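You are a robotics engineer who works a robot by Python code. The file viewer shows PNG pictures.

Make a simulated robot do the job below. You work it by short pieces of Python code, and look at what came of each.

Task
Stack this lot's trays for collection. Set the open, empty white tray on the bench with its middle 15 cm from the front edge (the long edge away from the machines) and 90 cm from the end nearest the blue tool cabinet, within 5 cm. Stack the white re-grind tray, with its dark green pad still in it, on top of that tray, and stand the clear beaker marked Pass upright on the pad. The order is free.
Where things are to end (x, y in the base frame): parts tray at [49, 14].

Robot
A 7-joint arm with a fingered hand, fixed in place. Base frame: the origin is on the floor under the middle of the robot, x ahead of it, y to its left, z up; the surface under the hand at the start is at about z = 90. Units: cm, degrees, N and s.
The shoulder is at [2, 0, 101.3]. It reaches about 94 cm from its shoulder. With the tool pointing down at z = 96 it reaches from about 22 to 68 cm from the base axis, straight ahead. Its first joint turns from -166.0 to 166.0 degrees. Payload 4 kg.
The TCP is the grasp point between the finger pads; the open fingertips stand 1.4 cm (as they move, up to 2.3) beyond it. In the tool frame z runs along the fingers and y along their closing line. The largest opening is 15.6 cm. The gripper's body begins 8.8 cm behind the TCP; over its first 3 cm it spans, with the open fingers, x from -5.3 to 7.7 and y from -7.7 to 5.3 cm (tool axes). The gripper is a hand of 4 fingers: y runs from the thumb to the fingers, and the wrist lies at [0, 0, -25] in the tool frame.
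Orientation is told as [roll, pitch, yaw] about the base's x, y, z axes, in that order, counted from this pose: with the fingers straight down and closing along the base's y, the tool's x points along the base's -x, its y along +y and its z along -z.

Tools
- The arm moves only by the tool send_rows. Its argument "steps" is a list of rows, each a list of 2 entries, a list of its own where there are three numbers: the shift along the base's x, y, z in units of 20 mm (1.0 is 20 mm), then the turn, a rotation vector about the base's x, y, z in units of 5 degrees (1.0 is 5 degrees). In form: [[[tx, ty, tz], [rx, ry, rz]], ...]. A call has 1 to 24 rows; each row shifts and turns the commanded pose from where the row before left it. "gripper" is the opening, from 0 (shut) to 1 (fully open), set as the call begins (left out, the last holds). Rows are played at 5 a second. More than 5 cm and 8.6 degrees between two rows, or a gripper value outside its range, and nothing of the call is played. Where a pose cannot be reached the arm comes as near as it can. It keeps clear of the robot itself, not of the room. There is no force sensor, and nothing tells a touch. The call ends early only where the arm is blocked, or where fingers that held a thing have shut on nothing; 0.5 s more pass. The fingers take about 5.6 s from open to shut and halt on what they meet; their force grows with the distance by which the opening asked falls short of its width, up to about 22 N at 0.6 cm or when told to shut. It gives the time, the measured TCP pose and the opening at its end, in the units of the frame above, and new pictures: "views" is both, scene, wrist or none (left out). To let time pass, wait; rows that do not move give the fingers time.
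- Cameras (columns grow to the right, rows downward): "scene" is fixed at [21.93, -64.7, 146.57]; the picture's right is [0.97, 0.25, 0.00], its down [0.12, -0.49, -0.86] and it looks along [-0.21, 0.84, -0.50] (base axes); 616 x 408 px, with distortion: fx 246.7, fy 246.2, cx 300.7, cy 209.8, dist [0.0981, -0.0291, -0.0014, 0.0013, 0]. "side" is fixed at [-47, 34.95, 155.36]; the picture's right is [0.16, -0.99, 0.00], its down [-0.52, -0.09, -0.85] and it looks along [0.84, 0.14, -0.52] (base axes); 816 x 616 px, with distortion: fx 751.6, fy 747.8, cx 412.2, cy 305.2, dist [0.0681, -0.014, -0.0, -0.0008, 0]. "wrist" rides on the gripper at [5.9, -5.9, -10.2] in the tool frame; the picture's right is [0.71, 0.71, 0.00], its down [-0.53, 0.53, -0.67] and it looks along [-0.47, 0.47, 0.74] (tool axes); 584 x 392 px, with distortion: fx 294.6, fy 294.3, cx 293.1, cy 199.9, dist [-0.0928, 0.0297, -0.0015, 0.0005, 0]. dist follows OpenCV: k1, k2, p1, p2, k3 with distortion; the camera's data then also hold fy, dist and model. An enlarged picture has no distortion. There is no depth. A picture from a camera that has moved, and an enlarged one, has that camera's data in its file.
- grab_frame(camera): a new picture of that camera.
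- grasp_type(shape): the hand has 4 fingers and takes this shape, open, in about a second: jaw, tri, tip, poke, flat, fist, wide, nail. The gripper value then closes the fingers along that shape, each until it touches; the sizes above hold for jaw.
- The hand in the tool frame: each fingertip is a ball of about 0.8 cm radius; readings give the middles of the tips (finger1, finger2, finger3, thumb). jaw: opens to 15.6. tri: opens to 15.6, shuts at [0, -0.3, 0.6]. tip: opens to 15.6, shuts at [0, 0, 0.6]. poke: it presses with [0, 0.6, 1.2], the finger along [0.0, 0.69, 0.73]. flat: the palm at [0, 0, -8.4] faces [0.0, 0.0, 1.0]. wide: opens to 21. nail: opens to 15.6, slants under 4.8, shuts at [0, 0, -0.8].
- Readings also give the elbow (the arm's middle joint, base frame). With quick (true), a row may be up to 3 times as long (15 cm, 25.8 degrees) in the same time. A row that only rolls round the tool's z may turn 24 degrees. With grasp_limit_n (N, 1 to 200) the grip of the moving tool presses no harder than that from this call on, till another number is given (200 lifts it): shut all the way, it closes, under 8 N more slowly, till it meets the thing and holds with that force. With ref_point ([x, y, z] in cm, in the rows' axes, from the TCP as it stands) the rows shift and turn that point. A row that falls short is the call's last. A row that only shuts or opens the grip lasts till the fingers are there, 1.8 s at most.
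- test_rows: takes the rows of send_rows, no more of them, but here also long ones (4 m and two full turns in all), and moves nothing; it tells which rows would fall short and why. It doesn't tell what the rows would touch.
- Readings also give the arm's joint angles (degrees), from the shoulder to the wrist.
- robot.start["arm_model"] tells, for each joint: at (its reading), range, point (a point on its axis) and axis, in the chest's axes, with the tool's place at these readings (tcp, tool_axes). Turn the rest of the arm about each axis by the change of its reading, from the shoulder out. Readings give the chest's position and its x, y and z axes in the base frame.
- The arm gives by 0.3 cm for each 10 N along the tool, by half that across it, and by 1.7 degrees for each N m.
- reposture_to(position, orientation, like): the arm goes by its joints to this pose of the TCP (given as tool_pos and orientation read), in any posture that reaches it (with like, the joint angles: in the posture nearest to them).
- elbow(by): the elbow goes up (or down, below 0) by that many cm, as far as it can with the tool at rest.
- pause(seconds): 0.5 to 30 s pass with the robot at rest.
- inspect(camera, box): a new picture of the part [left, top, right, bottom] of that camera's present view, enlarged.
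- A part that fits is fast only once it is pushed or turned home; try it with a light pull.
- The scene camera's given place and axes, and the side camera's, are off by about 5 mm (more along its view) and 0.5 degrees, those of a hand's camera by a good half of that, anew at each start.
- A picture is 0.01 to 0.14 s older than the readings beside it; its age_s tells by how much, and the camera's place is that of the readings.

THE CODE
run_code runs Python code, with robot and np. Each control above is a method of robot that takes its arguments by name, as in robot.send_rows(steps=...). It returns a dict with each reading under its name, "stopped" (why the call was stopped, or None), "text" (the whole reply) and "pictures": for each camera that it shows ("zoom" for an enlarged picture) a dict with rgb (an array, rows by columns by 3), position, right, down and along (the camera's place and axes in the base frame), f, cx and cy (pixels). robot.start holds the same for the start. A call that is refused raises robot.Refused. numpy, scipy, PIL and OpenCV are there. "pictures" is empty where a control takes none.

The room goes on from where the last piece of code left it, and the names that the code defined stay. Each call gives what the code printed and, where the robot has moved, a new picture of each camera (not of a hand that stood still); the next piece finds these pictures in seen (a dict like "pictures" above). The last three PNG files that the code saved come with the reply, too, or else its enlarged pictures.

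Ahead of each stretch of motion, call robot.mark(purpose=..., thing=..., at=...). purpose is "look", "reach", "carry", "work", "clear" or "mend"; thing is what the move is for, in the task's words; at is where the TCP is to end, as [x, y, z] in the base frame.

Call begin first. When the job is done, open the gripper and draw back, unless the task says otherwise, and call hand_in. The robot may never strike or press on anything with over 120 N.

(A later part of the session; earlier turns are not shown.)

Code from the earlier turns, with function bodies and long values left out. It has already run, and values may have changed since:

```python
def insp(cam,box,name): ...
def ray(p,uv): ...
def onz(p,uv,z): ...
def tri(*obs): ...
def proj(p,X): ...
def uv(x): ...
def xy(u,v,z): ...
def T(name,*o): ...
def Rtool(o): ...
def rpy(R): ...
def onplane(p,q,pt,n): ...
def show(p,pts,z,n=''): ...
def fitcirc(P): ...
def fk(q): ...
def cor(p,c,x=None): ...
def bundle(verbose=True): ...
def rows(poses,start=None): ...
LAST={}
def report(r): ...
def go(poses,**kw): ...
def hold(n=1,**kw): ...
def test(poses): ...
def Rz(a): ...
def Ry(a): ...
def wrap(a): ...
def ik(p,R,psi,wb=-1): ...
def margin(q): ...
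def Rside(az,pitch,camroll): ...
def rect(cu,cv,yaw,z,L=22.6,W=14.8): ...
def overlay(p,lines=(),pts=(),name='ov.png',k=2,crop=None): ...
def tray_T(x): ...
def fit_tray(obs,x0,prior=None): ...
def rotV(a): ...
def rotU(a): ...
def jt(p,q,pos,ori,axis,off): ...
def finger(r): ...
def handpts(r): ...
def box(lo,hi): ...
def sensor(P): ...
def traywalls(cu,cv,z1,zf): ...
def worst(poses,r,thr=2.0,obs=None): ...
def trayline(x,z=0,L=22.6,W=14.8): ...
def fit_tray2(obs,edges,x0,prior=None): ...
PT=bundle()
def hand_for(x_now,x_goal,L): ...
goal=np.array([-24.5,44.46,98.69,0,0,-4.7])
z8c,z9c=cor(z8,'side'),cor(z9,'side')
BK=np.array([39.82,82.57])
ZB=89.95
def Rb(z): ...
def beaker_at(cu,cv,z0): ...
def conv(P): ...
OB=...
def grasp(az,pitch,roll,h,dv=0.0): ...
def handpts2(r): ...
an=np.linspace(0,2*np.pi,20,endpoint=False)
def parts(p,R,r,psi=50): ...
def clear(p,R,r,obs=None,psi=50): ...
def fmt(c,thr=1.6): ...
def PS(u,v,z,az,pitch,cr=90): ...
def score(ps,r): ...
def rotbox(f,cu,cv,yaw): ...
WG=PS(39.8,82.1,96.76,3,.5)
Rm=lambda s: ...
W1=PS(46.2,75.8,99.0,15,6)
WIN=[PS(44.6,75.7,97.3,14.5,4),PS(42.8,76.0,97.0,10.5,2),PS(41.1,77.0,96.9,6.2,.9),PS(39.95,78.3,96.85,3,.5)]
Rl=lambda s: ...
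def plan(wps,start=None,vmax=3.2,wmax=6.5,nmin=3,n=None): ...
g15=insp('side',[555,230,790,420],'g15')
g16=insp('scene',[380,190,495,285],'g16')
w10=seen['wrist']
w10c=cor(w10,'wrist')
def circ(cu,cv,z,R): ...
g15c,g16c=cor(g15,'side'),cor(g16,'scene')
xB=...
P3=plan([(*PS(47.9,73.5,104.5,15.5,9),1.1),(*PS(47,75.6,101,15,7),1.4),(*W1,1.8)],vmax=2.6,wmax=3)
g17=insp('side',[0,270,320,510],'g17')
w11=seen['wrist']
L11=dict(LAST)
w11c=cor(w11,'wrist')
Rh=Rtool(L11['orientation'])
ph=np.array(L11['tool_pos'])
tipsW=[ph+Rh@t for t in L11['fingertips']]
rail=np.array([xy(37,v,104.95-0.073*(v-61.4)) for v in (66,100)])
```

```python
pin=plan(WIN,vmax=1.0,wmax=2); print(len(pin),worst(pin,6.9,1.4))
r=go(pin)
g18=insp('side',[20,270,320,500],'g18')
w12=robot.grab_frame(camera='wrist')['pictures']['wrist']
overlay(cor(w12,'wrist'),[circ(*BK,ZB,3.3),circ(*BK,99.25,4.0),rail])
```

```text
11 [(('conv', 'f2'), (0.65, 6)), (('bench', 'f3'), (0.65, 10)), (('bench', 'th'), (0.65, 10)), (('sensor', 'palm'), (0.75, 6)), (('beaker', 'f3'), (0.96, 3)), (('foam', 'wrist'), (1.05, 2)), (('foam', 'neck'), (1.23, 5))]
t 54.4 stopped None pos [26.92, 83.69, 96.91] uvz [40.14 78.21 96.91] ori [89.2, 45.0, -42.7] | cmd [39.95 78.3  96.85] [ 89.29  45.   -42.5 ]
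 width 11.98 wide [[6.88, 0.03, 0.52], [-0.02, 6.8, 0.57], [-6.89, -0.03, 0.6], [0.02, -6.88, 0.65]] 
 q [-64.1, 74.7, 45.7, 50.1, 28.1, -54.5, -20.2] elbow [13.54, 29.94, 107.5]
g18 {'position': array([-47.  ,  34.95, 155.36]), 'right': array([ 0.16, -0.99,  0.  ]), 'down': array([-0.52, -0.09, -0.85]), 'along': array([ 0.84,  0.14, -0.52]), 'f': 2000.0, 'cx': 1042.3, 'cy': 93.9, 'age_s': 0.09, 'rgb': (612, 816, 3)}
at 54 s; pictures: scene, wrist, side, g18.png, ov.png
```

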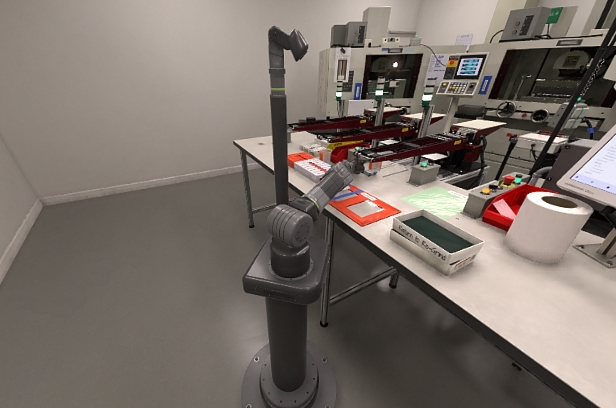

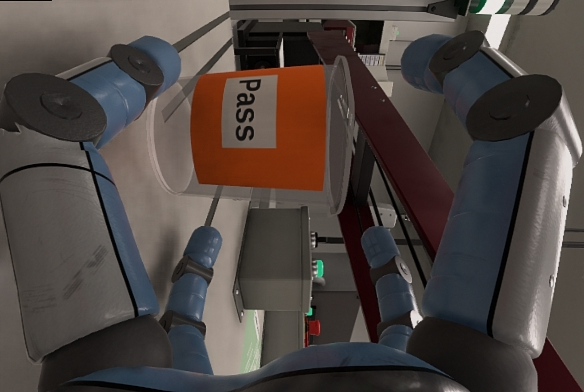

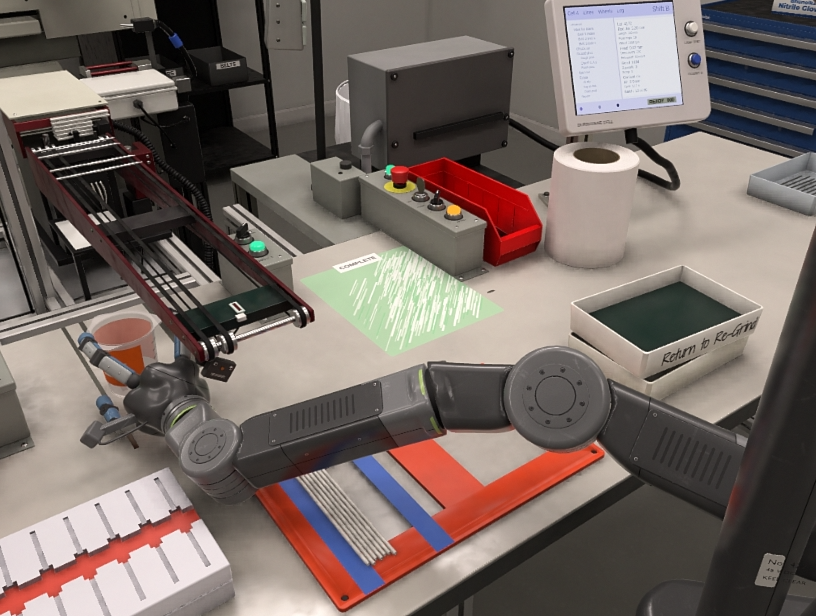

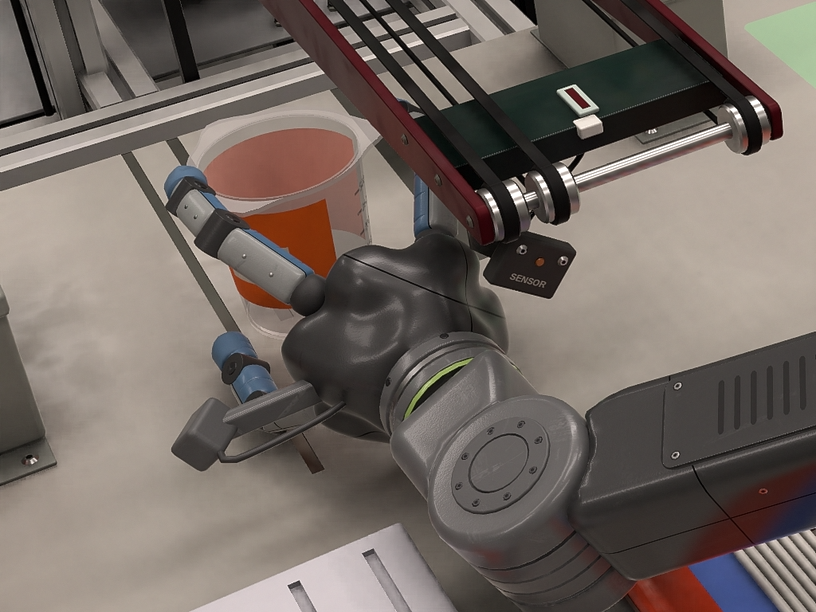

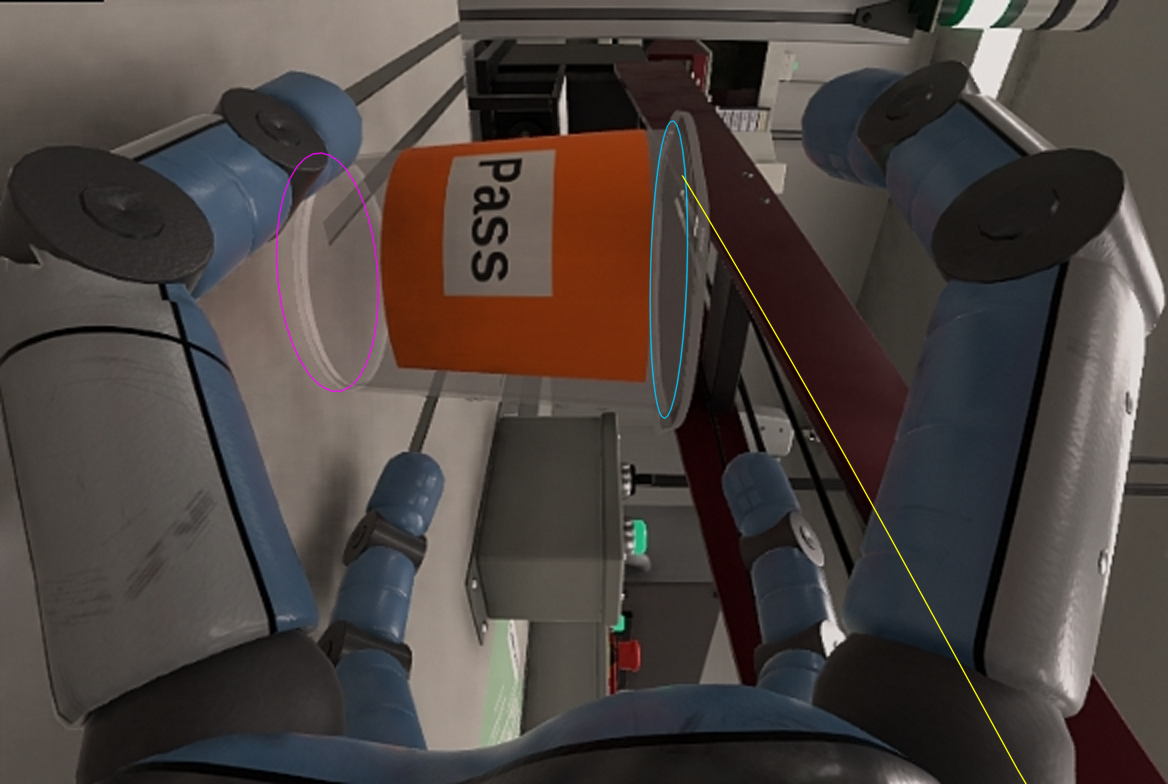

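```python
WG=PS(39.7,82.15,96.85,3,.5)
robot.mark(purpose='reach',thing='clear beaker marked Pass',at=[float(x) for x in WG[0]])
r=go(plan([PS(39.72,80,96.85,3,.5),WG],vmax=1.0))
if not r['stopped'] and np.linalg.norm(np.array(r['tool_pos'])-WG[0])<0.45:
    r=hold(1,gripper=9.7/21,grasp_limit_n=5)
g19=insp('side',[40,280,240,440],'g19')
w13=robot.grab_frame(camera='wrist')['pictures']['wrist']
overlay(cor(w13,'wrist'),[circ(*BK,ZB,3.3),circ(*BK,99.25,4.0),rail])
```

```text
t 56.1 stopped None pos [30.02, 86.27, 96.71] uvz [39.77 82.23 96.71] ori [89.2, 45.0, -42.7] | cmd [39.7  82.15 96.85] [ 89.29  45.   -42.5 ]
 width 11.98 wide [[6.88, 0.03, 0.52], [-0.02, 6.8, 0.57], [-6.89, -0.03, 0.6], [0.02, -6.88, 0.65]] 
 q [-69.4, 82.5, 45.6, 29.6, 30.3, -44.2, -26.4] elbow [11.13, 31.36, 102.98]
t 57.9 stopped None pos [30.01, 86.27, 96.73] uvz [39.78 82.22 96.73] ori [89.2, 45.0, -42.7] | cmd [39.7  82.15 96.85] [ 89.29  45.   -42.5 ]
 width 9.18 wide [[4.73, 0.0, 0.66], [0.11, 4.98, 0.55], [-5.44, 0.23, 0.61], [0.01, -5.66, 0.6]] 
 q [-69.4, 82.5, 45.6, 29.6, 30.3, -44.2, -26.4] elbow [11.13, 31.36, 102.98]
g19 {'position': array([-47.  ,  34.95, 155.36]), 'right': array([ 0.16, -0.99,  0.  ]), 'down': array([-0.52, -0.09, -0.85]), 'along': array([ 0.84,  0.14, -0.52]), 'f': 2876.1, 'cx': 1435.9, 'cy': 96.5, 'age_s': 0.112, 'rgb': (612, 816, 3)}
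at 58 s; pictures: scene, wrist, side, g19.png, ov.png
```

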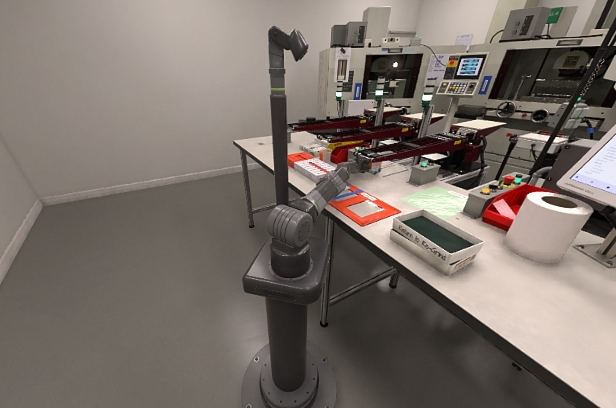

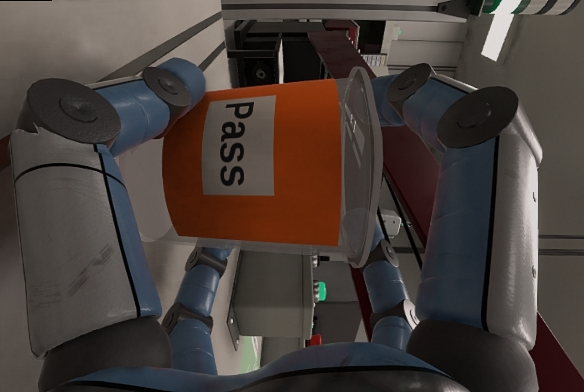

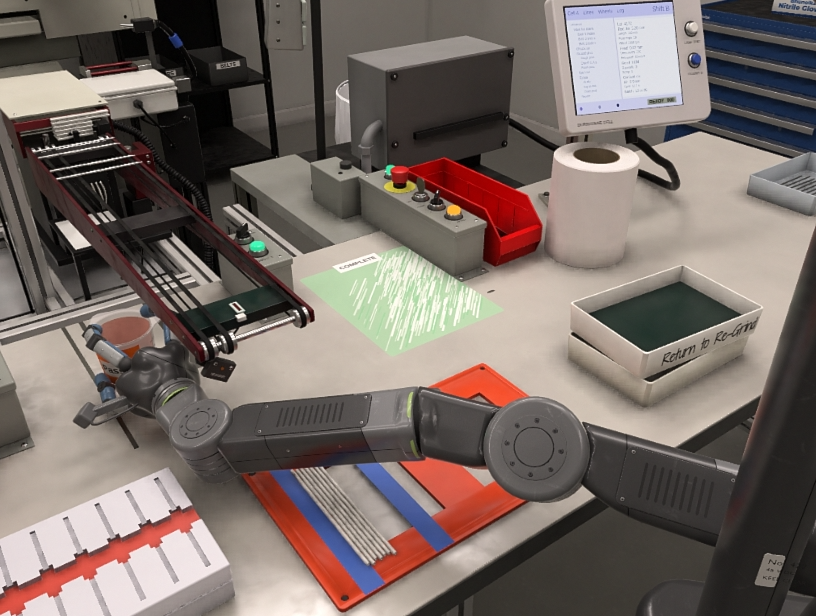

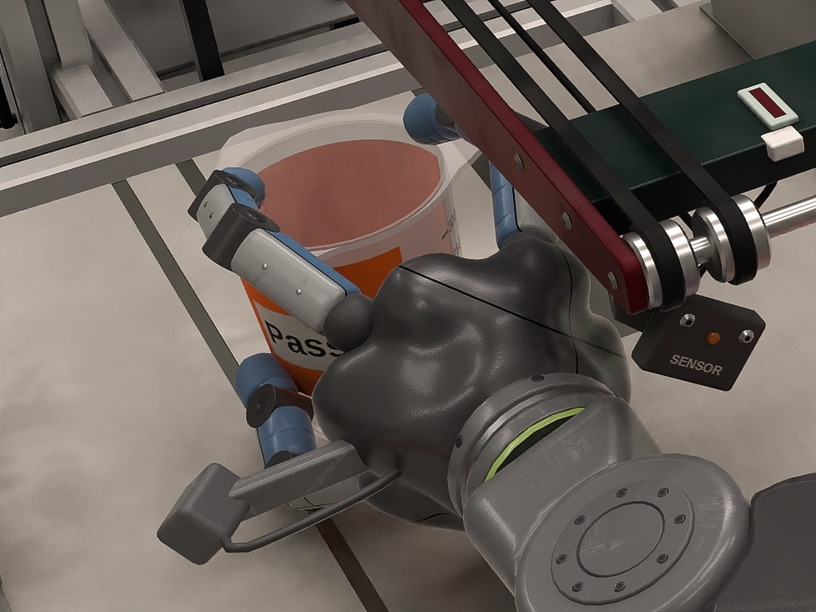

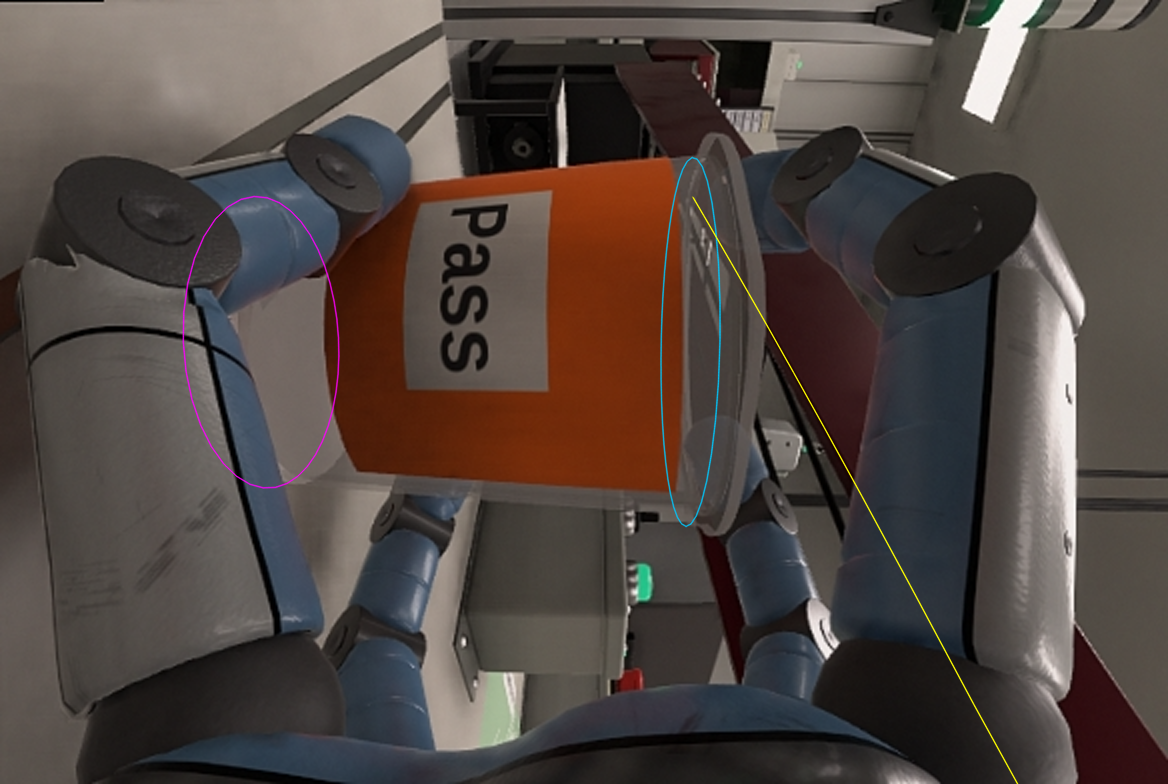

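```python
LG=dict(LAST); RG=Rtool(LG['orientation']); pG=np.array(LG['tool_pos'])
BH=np.array([[*(RG.T@(xy(BK[0]+R_*np.cos(a),BK[1]+R_*np.sin(a),ZB+0.3+h)-pG)),0] for a in an for R_,h in [(3.3,0),(3.7,4.6),(5.3,9.35)]])
_parts=parts; HELD=[True]
def parts(p,R,r,psi=50):
    o=_parts(p,R,r,psi)
    if HELD[0]: o['held']=np.c_[uv(p+BH[:,:3]@R.T),BH[:,3]]
    return o
OB.pop('beaker')
EX=[(*PS(40.5,82.0,97.5,5,.5),1.3),PS(44,80.8,98.0,12,.8),PS(46.6,79,100.2,15,2)]
PE=plan(EX,vmax=1.2,wmax=2.2); print(len(PE),worst(PE,5.5,1.8))
WP=PS(-27.97,44.10,102.7,-95.07,3.3)
K1=[(*PS(47.9,75,104.5,15.5,2),1.3),PS(47.8,62,106.8,14,2),PS(40,52.5,107.3,7,2),PS(22,52,107.3,-12,2)]
PK1=plan(K1,start=PE[-1],vmax=3.2,wmax=5); print(len(PK1),worst(PK1,5.5,3))
K2=[PS(-8,48.5,107.3,-62,2),PS(-26.5,44.25,106.9,-93.5,3),(WP[0]+[0,0,2.6],WP[1],2.5)]
PK2=plan(K2,start=PK1[-1],vmax=3.2,wmax=5); print(len(PK2),worst(PK2,5.5,3))
print('placed',fmt(clear(*WP,5.5)),'| open',fmt(clear(*WP,6.8)))
for p,R in (PK1+PK2)[::5]+[WP]: print(uv(p).round(0),ik(p,R,30).round(0),ik(p,R,0).round(0))
test(PE[3::4]+PK1[2::3]+PK2[2::3]+[PK2[-1],WP])
```

```text
10 [(('conv', 'f2'), (-0.08, 3)), (('sensor', 'wrist'), (0.62, 2)), (('bench', 'held'), (0.64, 0)), (('foam', 'wrist'), (1.0, 6)), (('bench', 'f3'), (1.13, 0)), (('bench', 'th'), (1.13, 0)), (('gbox', 'held'), (1.58, 9)), (('conv', 'wrist'), (1.66, 8)), (('conv', 'palm'), (1.7, 2)), (('sensor', 'neck'), (1.76, 2))]
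19 [(('gbox', 'th'), (1.71, 1)), (('gbox', 'held'), (1.73, 0)), (('conv', 'palm'), (1.74, 1)), (('sensor', 'neck'), (1.87, 0)), (('conv', 'wrist'), (1.99, 0)), (('sensor', 'wrist'), (2.11, 0)), (('sensor', 'palm'), (2.27, 2)), (('conv', 'neck'), (2.4, 1)), (('gbox', 'f1'), (2.65, 0)), (('conv', 'f2'), (2.85, 0)), (('foam', 'wrist'), (2.94, 0))]
23 [(('B', 'th'), (1.74, 22)), (('B', 'f3'), (1.77, 22)), (('B', 'held'), (1.97, 12)), (('B', 'palm'), (2.04, 22))]
placed B/held:-0.15 B/palm:0.63 B/f3:0.73 B/th:0.73 B/neck:1.44 | open B/held:-0.15 B/f3:0.36 B/th:0.36 B/palm:0.63 B/neck:1.44
[ 47.  79. 101.] [-72.  72.  32.  40.  39. -35. -20.] [-83.  69.  -0.  40.  57. -28.  -8.]
[ 48.  68. 106.] [-68.  53.  38.  71.  40. -51. -16.] [-90.  47.   0.  71.  53. -39.  -0.]
[ 43.  54. 107.] [-60.  39.  52. 101.  45. -73. -12.] [-100.   28.   -0.  101.   60.  -56.    3.]
[ 28.  52. 107.] [-40.  33.  66. 119.  52. -87.  -8.] [-96.  16.  -0. 119.  66. -66.   5.]
[ 19.  52. 107.] [-29.  31.  71. 124.  56. -93.  -6.] [-91.  13.   0. 124.  71. -71.   5.]
[  5.  50. 107.] [ -18.   31.   73.  126.   66. -104.   -4.] [-82.  12.   0. 126.  83. -80.   3.]
[ -9.  48. 107.] [  -6.   32.   70.  123.   71. -111.   -3.] [-67.  13.   0. 123.  89. -86.   2.]
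[-22.  45. 107.] [   1.   34.   63.  116.   75. -114.   -3.] [-51.  18.   0. 116.  94. -90.  -0.]
[-28.  44. 106.] [   4.   36.   57.  111.   75. -113.   -3.] [-43.  23.   0. 111.  94. -90.  -1.]
[-28.  44. 103.] [   1.   39.   53.  112.   75. -113.    1.] [-43.  27.   0. 112.  94. -90.   3.]
every row is in reach
fingertips at the last pose, as now bent (base frame): [[54.0, 12.9, 106.0], [48.8, 8.6, 106.3], [48.1, 8.6, 99.0], [54.2, 13.7, 98.7]]
at 58 s; pictures: scene, wrist, side
```

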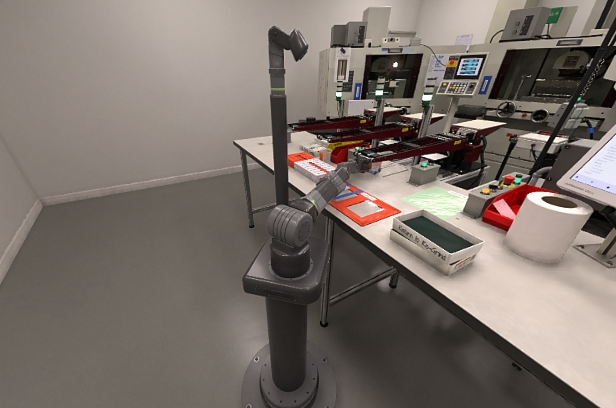

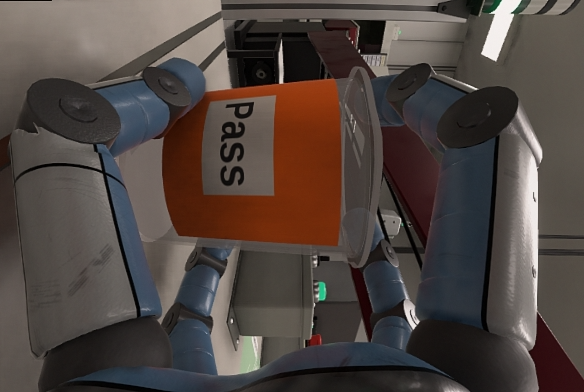

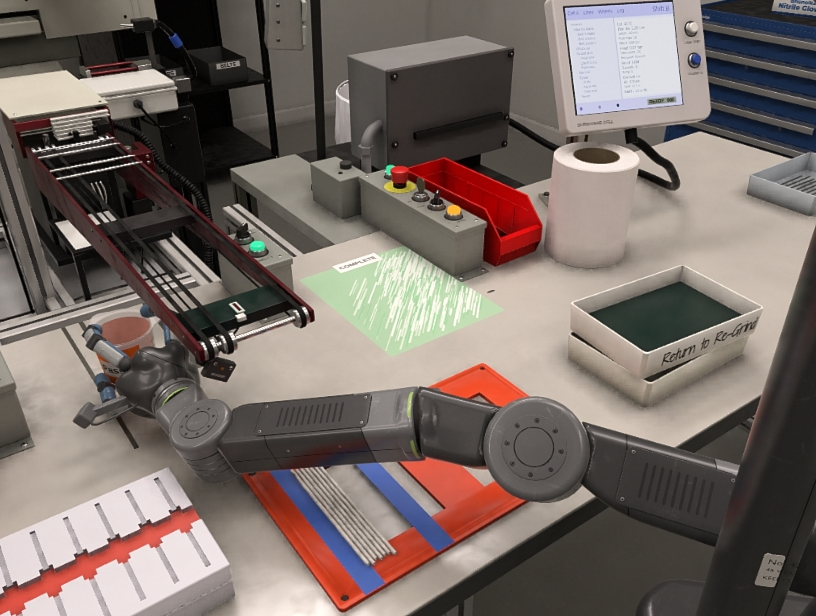

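```python
EX=[(*PS(41.0,81.8,97.15,5.2,.4),1.2),PS(44.2,80.6,97.3,12.5,1.1),PS(45.9,79.3,98.5,15,2),PS(46.6,78.2,100.5,15,2)]
PE=plan(EX,vmax=1.2,wmax=2.2); w_=worst(PE,5.2,1.8); print(len(PE),w_)
if w_[0][1][0]>0.3:
    robot.mark(purpose='carry',thing='clear beaker marked Pass',at=[float(x) for x in WP[0]])
    r=go(PE)
    g20=insp('side',[0,280,240,470],'g20')
```

```text
11 [(('bench', 'held'), (0.5, 0)), (('conv', 'f2'), (0.54, 3)), (('foam', 'wrist'), (0.77, 6)), (('bench', 'f3'), (1.05, 0)), (('bench', 'th'), (1.05, 0)), (('sensor', 'wrist'), (1.08, 0)), (('gbox', 'held'), (1.61, 9)), (('bench', 'palm'), (1.7, 0)), (('conv', 'palm'), (1.78, 10))]
t 60.6 stopped None pos [22.14, 88.31, 100.55] uvz [ 46.79  78.1  100.55] ori [87.1, 45.0, -32.3] | cmd [ 46.6  78.2 100.5] [ 87.17  44.97 -32.  ]
 width 9.5 wide [[5.1, 0.03, 0.64], [0.04, 5.18, 0.62], [-5.53, 0.06, 0.62], [-0.06, -5.79, 0.58]] 
 q [-67.5, 74.0, 46.1, 42.5, 29.8, -39.2, -24.7] elbow [11.97, 30.54, 107.89]
g20 {'position': array([-47.  ,  34.95, 155.36]), 'right': array([ 0.16, -0.99,  0.  ]), 'down': array([-0.52, -0.09, -0.85]), 'along': array([ 0.84,  0.14, -0.52]), 'f': 2424.0, 'cx': 1331.0, 'cy': 81.3, 'age_s': 0.115, 'rgb': (612, 816, 3)}
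at 61 s; pictures: scene, wrist, side, g20.png
```

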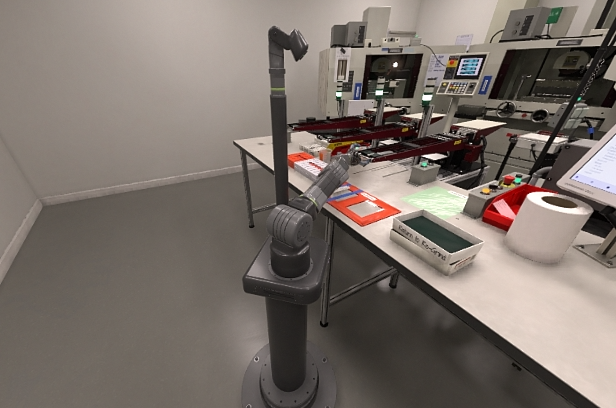

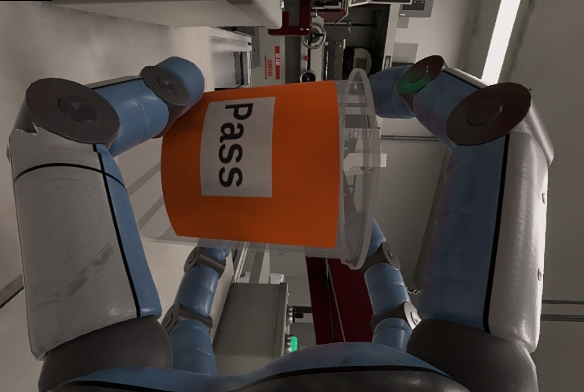

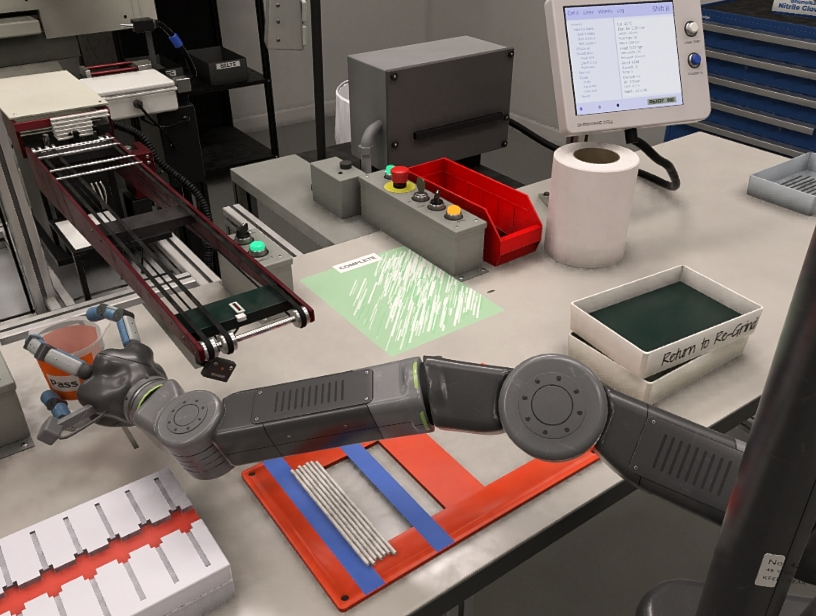

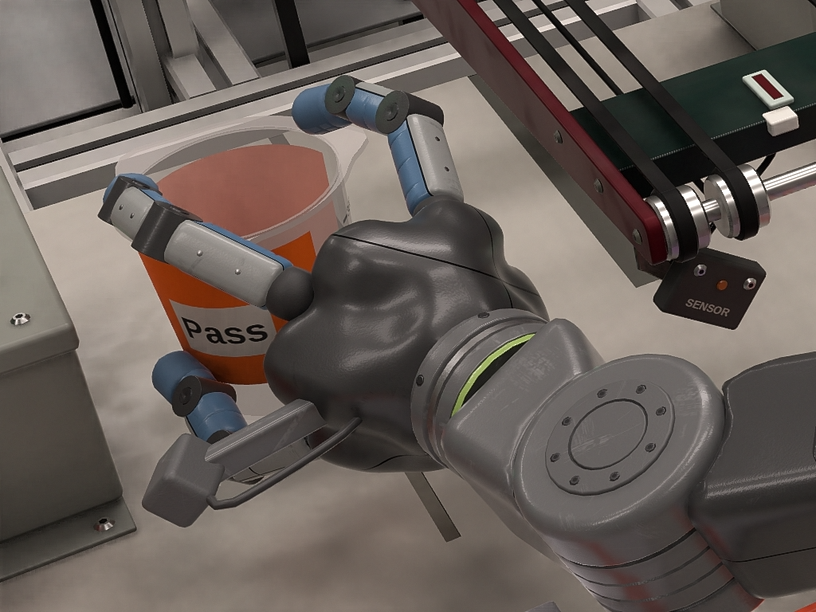

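```python
w14=seen['wrist']
K1=[(*PS(47.7,73.5,104.3,15.5,2),1.3),PS(47.8,62,106.8,14,2),PS(40,52.5,107.3,7,2),PS(22,52,107.3,-12,2)]
PK1=plan(K1,vmax=3.0,wmax=5); print(len(PK1),worst(PK1,5.5,2.2))
robot.mark(purpose='carry',thing='clear beaker marked Pass',at=[float(x) for x in WP[0]])
r=go(PK1)
```

```text
20 [(('conv', 'palm'), (1.62, 1)), (('sensor', 'palm'), (1.73, 2)), (('gbox', 'held'), (1.89, 0)), (('sensor', 'neck'), (2.03, 0)), (('gbox', 'th'), (2.14, 0))]
t 65.2 stopped None pos [21.18, 52.22, 107.21] uvz [ 21.95  51.9  107.21] ori [86.9, 45.1, -59.1] | cmd [ 22.   52.  107.3] [ 87.17  44.97 -59.  ]
 width 9.51 wide [[5.1, 0.03, 0.64], [0.04, 5.18, 0.62], [-5.53, 0.06, 0.62], [-0.06, -5.79, 0.58]] 
 q [-36.2, 25.6, 63.1, 123.7, 57.6, -85.2, -3.2] elbow [12.32, 11.96, 129.89]
at 65 s; pictures: scene, wrist, side
```

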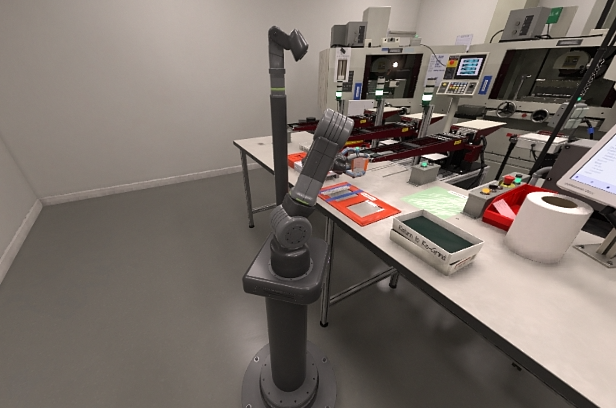

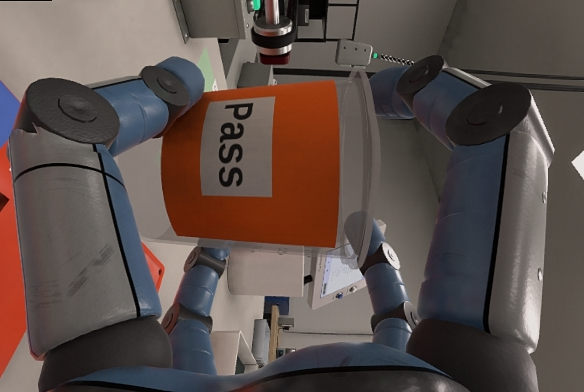

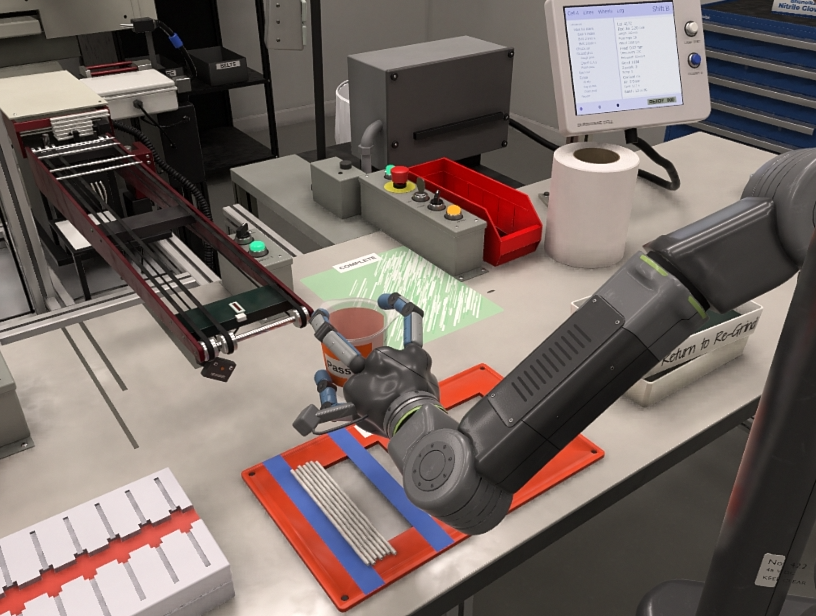

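```python
WP=PS(-28.15,44.08,102.85,-95.07,3.3)
K2=[PS(-8,48.5,107.3,-62,2),PS(-26.7,44.23,106.9,-93.5,3),(WP[0]+[0,0,2.6],WP[1],2.5)]
PK2=plan(K2,vmax=3.2,wmax=5); print(len(PK2),worst(PK2,5.5,4))
t=robot.test_rows(steps=rows(PK2[1::2]+[PK2[-1],WP]))['text']; print(t)
if t.startswith('every') and len(PK2)<=24:
    robot.mark(purpose='carry',thing='clear beaker marked Pass',at=[float(x) for x in WP[0]])
    r=go(PK2)
    g21=insp('side',[500,190,790,420],'g21')
    g22=insp('scene',[370,165,505,280],'g22')
```

```text
22 [(('B', 'th'), (1.84, 21)), (('B', 'f3'), (1.86, 21)), (('B', 'held'), (1.94, 11)), (('B', 'palm'), (2.24, 21))]
every row is in reach
fingertips at the last pose, as now bent (base frame): [[54.4, 13.0, 106.5], [48.7, 8.3, 106.5], [48.3, 8.4, 99.0], [54.4, 13.6, 98.7]]
t 69.9 stopped None pos [51.05, 11.46, 105.49] uvz [-27.99  44.2  105.49] ori [85.4, 44.8, -143.2] | cmd [-28.15  44.08 105.45] [  85.34   44.91 -143.36]
 width 9.51 wide [[5.1, 0.03, 0.64], [0.04, 5.18, 0.62], [-5.53, 0.06, 0.62], [-0.06, -5.79, 0.58]] 
 q [-9.0, 28.9, 39.8, 111.1, 82.8, -104.0, -0.8] elbow [19.91, 5.26, 128.48]
g21 {'position': array([-47.  ,  34.95, 155.36]), 'right': array([ 0.16, -0.99,  0.  ]), 'down': array([-0.52, -0.09, -0.85]), 'along': array([ 0.84,  0.14, -0.52]), 'f': 1994.4, 'cx': -202.4, 'cy': 306.5, 'age_s': 0.111, 'rgb': (612, 816, 3)}
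g22 {'position': array([ 21.93, -64.7 , 146.57]), 'right': array([0.97, 0.25, 0.  ]), 'down': array([ 0.12, -0.49, -0.86]), 'along': array([-0.21,  0.84, -0.5 ]), 'f': 890.5, 'cx': -165.6, 'cy': 160.1, 'age_s': 0.107, 'rgb': (411, 616, 3)}
at 70 s; pictures: scene, wrist, side, g21.png, g22.png
```

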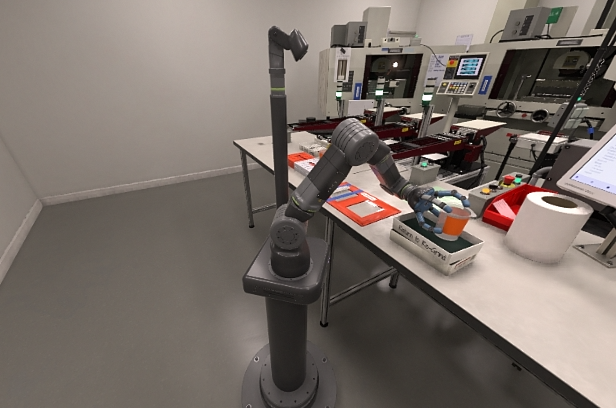

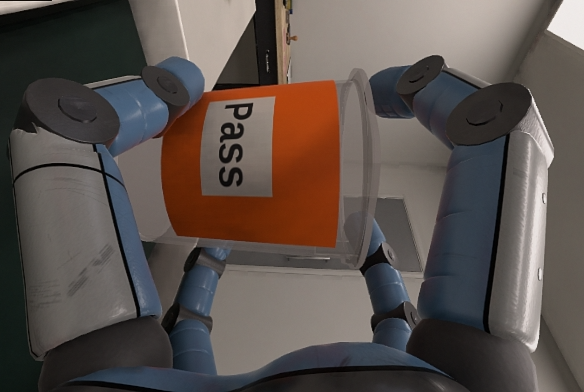

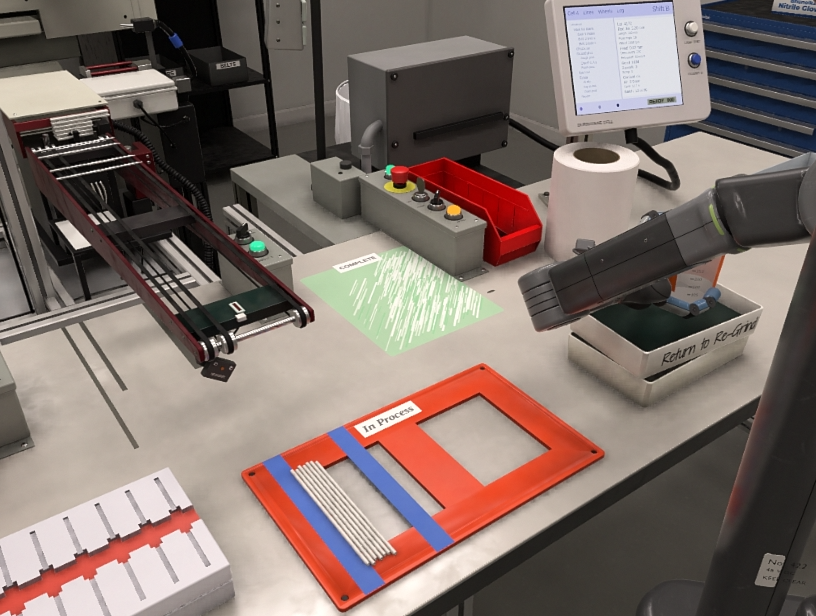

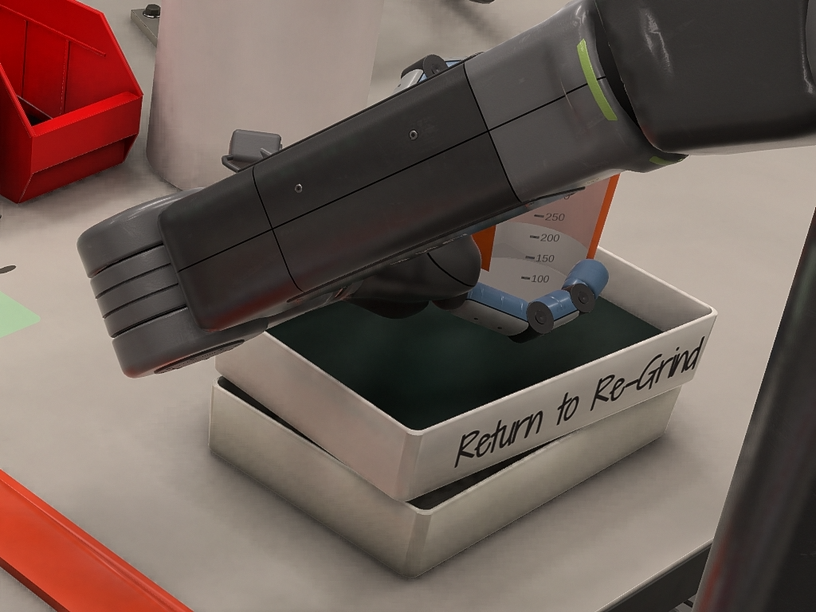

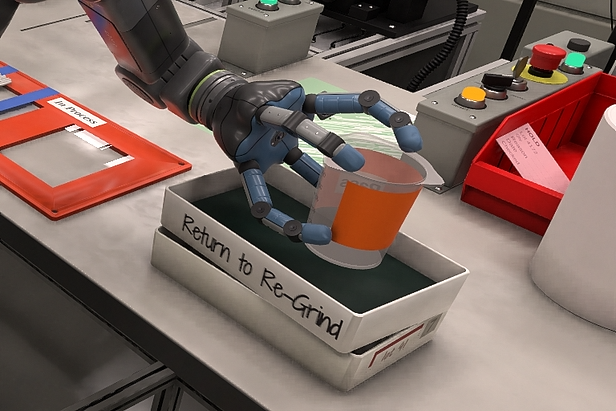

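```python
L15=dict(LAST); Rh=Rtool(L15['orientation']); ph=np.array(L15['tool_pos']); g21c,g22c=cor(g21,'side'),cor(g22,'scene')
def now(x,d): return ph+Rh@(RG.T@(np.array(x)+[0,0,d]-pG))
for d in [0,.3,.6]:
    print(d,proj(g21c,[now(PT['b200'],d),now(PT['b250'],d)]).round(1).tolist(),'seen (535,237) (539,216)','lowest',min(now(x,d)[2] for x in circ(*BK,ZB,3.3)).round(2))
overlay(g22c,[np.array([now(x,.3) for x in circ(*BK,ZB,3.3)]),np.array([now(x,.3) for x in circ(*BK,99.25,3.95)]),trayline(xB,-2.64,21.8,14)],[ph+Rh@t for t in L15['fingertips']],k=3,crop=[150,60,490,350])
```

```text
0 [[532.8, 239.9], [538.8, 219.5]] seen (535,237) (539,216) lowest 98.55
0.3 [[534.1, 234.8], [540.1, 214.4]] seen (535,237) (539,216) lowest 98.85
0.6 [[535.4, 229.7], [541.5, 209.2]] seen (535,237) (539,216) lowest 99.15
at 70 s; pictures: ov.png
```

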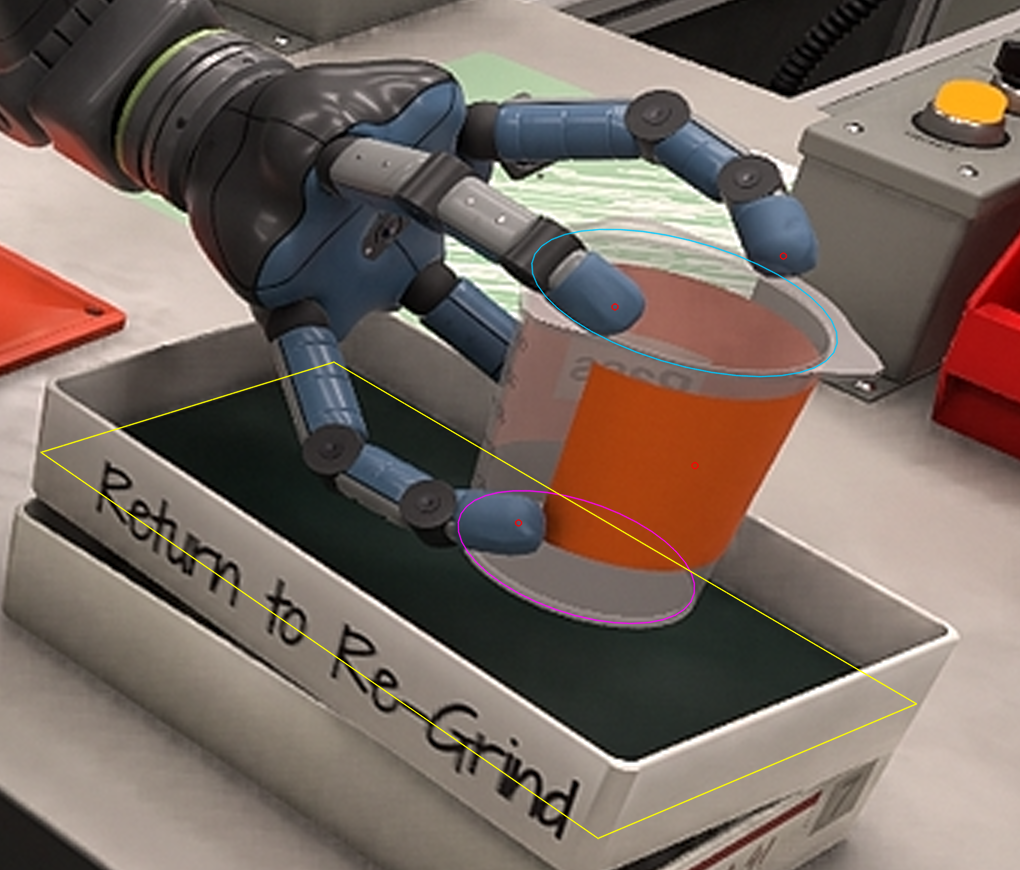

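```python
WP=PS(-28.2,44.03,102.75,-95.07,3.2)
robot.mark(purpose='carry',thing='clear beaker marked Pass',at=[float(x) for x in WP[0]])
r=go(plan([WP],vmax=0.7))
g23=insp('scene',[400,185,495,275],'g23')
```

```text
t 71.4 stopped None pos [51.02, 11.13, 102.87] uvz [-28.21  43.95 102.87] ori [85.6, 45.0, -143.1] | cmd [-28.2   44.03 102.75] [  85.48   44.91 -143.27]
 width 9.55 wide [[5.31, 0.17, 0.63], [0.04, 5.38, 0.68], [-5.53, 0.06, 0.62], [-0.06, -5.79, 0.58]] 
 q [-11.9, 31.1, 36.0, 111.9, 82.9, -103.4, 2.9] elbow [20.89, 6.22, 127.23]
g23 {'position': array([ 21.93, -64.7 , 146.57]), 'right': array([0.97, 0.25, 0.  ]), 'down': array([ 0.12, -0.49, -0.86]), 'along': array([-0.21,  0.84, -0.5 ]), 'f': 1144.7, 'cx': -347.3, 'cy': 113.2, 'age_s': 0.093, 'rgb': (411, 616, 3)}
at 72 s; pictures: scene, wrist, side, g23.png
```

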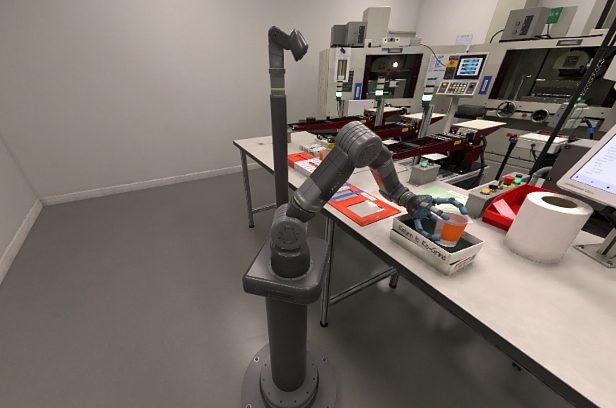

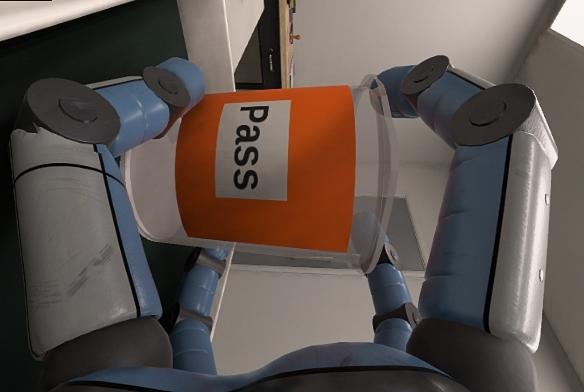

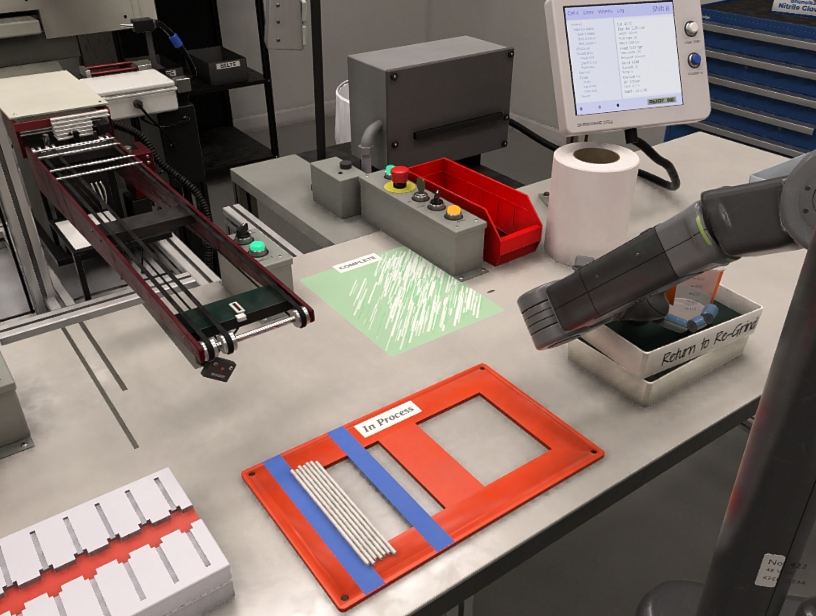

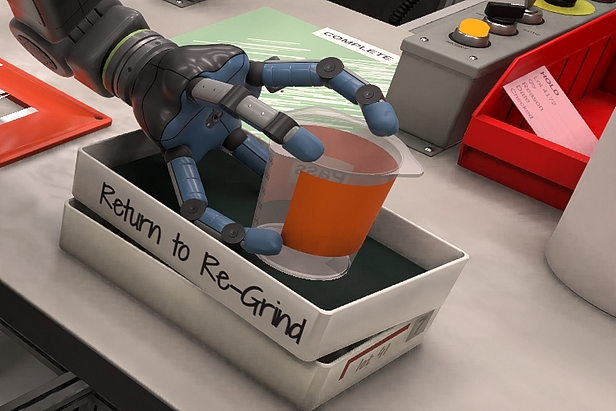

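```python
HELD[0]=False
OB['beaker']=beaker_at(-28.5,43.95,96.4); OB['B']=rotbox(traywalls(0,0,98.8,96.4),-24.44,44.41,-5.07)
def PW(b,z,pitch): return PS(-28.2+0.996*b,44.08+0.088*b,z,-95.07,pitch)
PO=[PW(0,102.75+dz,3.2+2*dz) for dz in (.05,.14,.28,.42,.54,.62)]
PD=plan([(*PW(0.4,104.1,10),1.8),(*PW(5,105.6,11.5),1.5),PW(11,110,12),PW(15,117,12)],start=PO[-1],vmax=2.4,wmax=3.5)
w_=worst(PO[-1:]+PD,6.9,2); print(len(PD),w_)
t=robot.test_rows(steps=rows(PO[-1:]+PD))['text']; print(t)
if t.startswith('every') and w_[0][1][0]>0.3:
    robot.mark(purpose='clear',thing='clear beaker marked Pass',at=[float(x) for x in PD[-1][0]])
    r=go(PO,gripper=12.2/21)
    if min(np.hypot(t[0],t[1]) for t in r['fingertips'])>6.6:
        r=go(PD)
    g24=insp('scene',[380,185,495,285],'g24')
    g25=insp('side',[540,210,790,420],'g25')
```

```text
15 [(('beaker', 'f3'), (0.47, 2)), (('beaker', 'th'), (0.68, 3)), (('B', 'f3'), (0.74, 0)), (('B', 'th'), (0.74, 3)), (('B', 'palm'), (0.85, 0)), (('beaker', 'f1'), (1.56, 0)), (('beaker', 'f2'), (1.56, 0))]
every row is in reach
fingertips at the last pose, as now bent (base frame): [[45.2, 24.0, 120.7], [39.5, 19.3, 120.7], [38.2, 20.3, 113.3], [44.4, 25.6, 112.9]]
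t 73.2 stopped None pos [51.16, 11.25, 103.41] uvz [-28.22  44.13 103.41] ori [83.9, 44.9, -144.3] | cmd [-28.2   44.08 103.37] [  83.73   44.83 -144.5 ]
 width 11.97 wide [[6.86, -0.07, 0.7], [0.02, 6.84, 0.58], [-6.87, 0.06, 0.57], [0.03, -6.95, 0.61]] 
 q [-11.4, 30.0, 36.7, 111.6, 84.0, -102.4, 1.7] elbow [20.07, 5.9, 128.12]
t 77.0 stopped None pos [41.47, 22.9, 116.98] uvz [-13.13  45.52 116.98] ori [73.1, 43.8, -151.6] | cmd [-13.26  45.4  117.  ] [  73.27   43.76 -151.82]
 width 11.97 wide [[6.86, -0.07, 0.7], [0.02, 6.84, 0.58], [-6.87, 0.06, 0.57], [0.03, -6.95, 0.61]] 
 q [-34.4, 18.0, 31.2, 95.0, 102.3, -110.7, -17.7] elbow [11.7, 8.84, 131.53]
g24 {'position': array([ 21.93, -64.7 , 146.57]), 'right': array([0.97, 0.25, 0.  ]), 'down': array([ 0.12, -0.49, -0.86]), 'along': array([-0.21,  0.84, -0.5 ]), 'f': 1026.3, 'cx': -239.4, 'cy': 102.1, 'age_s': 0.1, 'rgb': (411, 616, 3)}
g25 {'position': array([-47.  ,  34.95, 155.36]), 'right': array([ 0.16, -0.99,  0.  ]), 'down': array([-0.52, -0.09, -0.85]), 'along': array([ 0.84,  0.14, -0.52]), 'f': 2185.4, 'cx': -318.7, 'cy': 277.4, 'age_s': 0.104, 'rgb': (612, 816, 3)}
at 77 s; pictures: scene, wrist, side, g24.png, g25.png
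```

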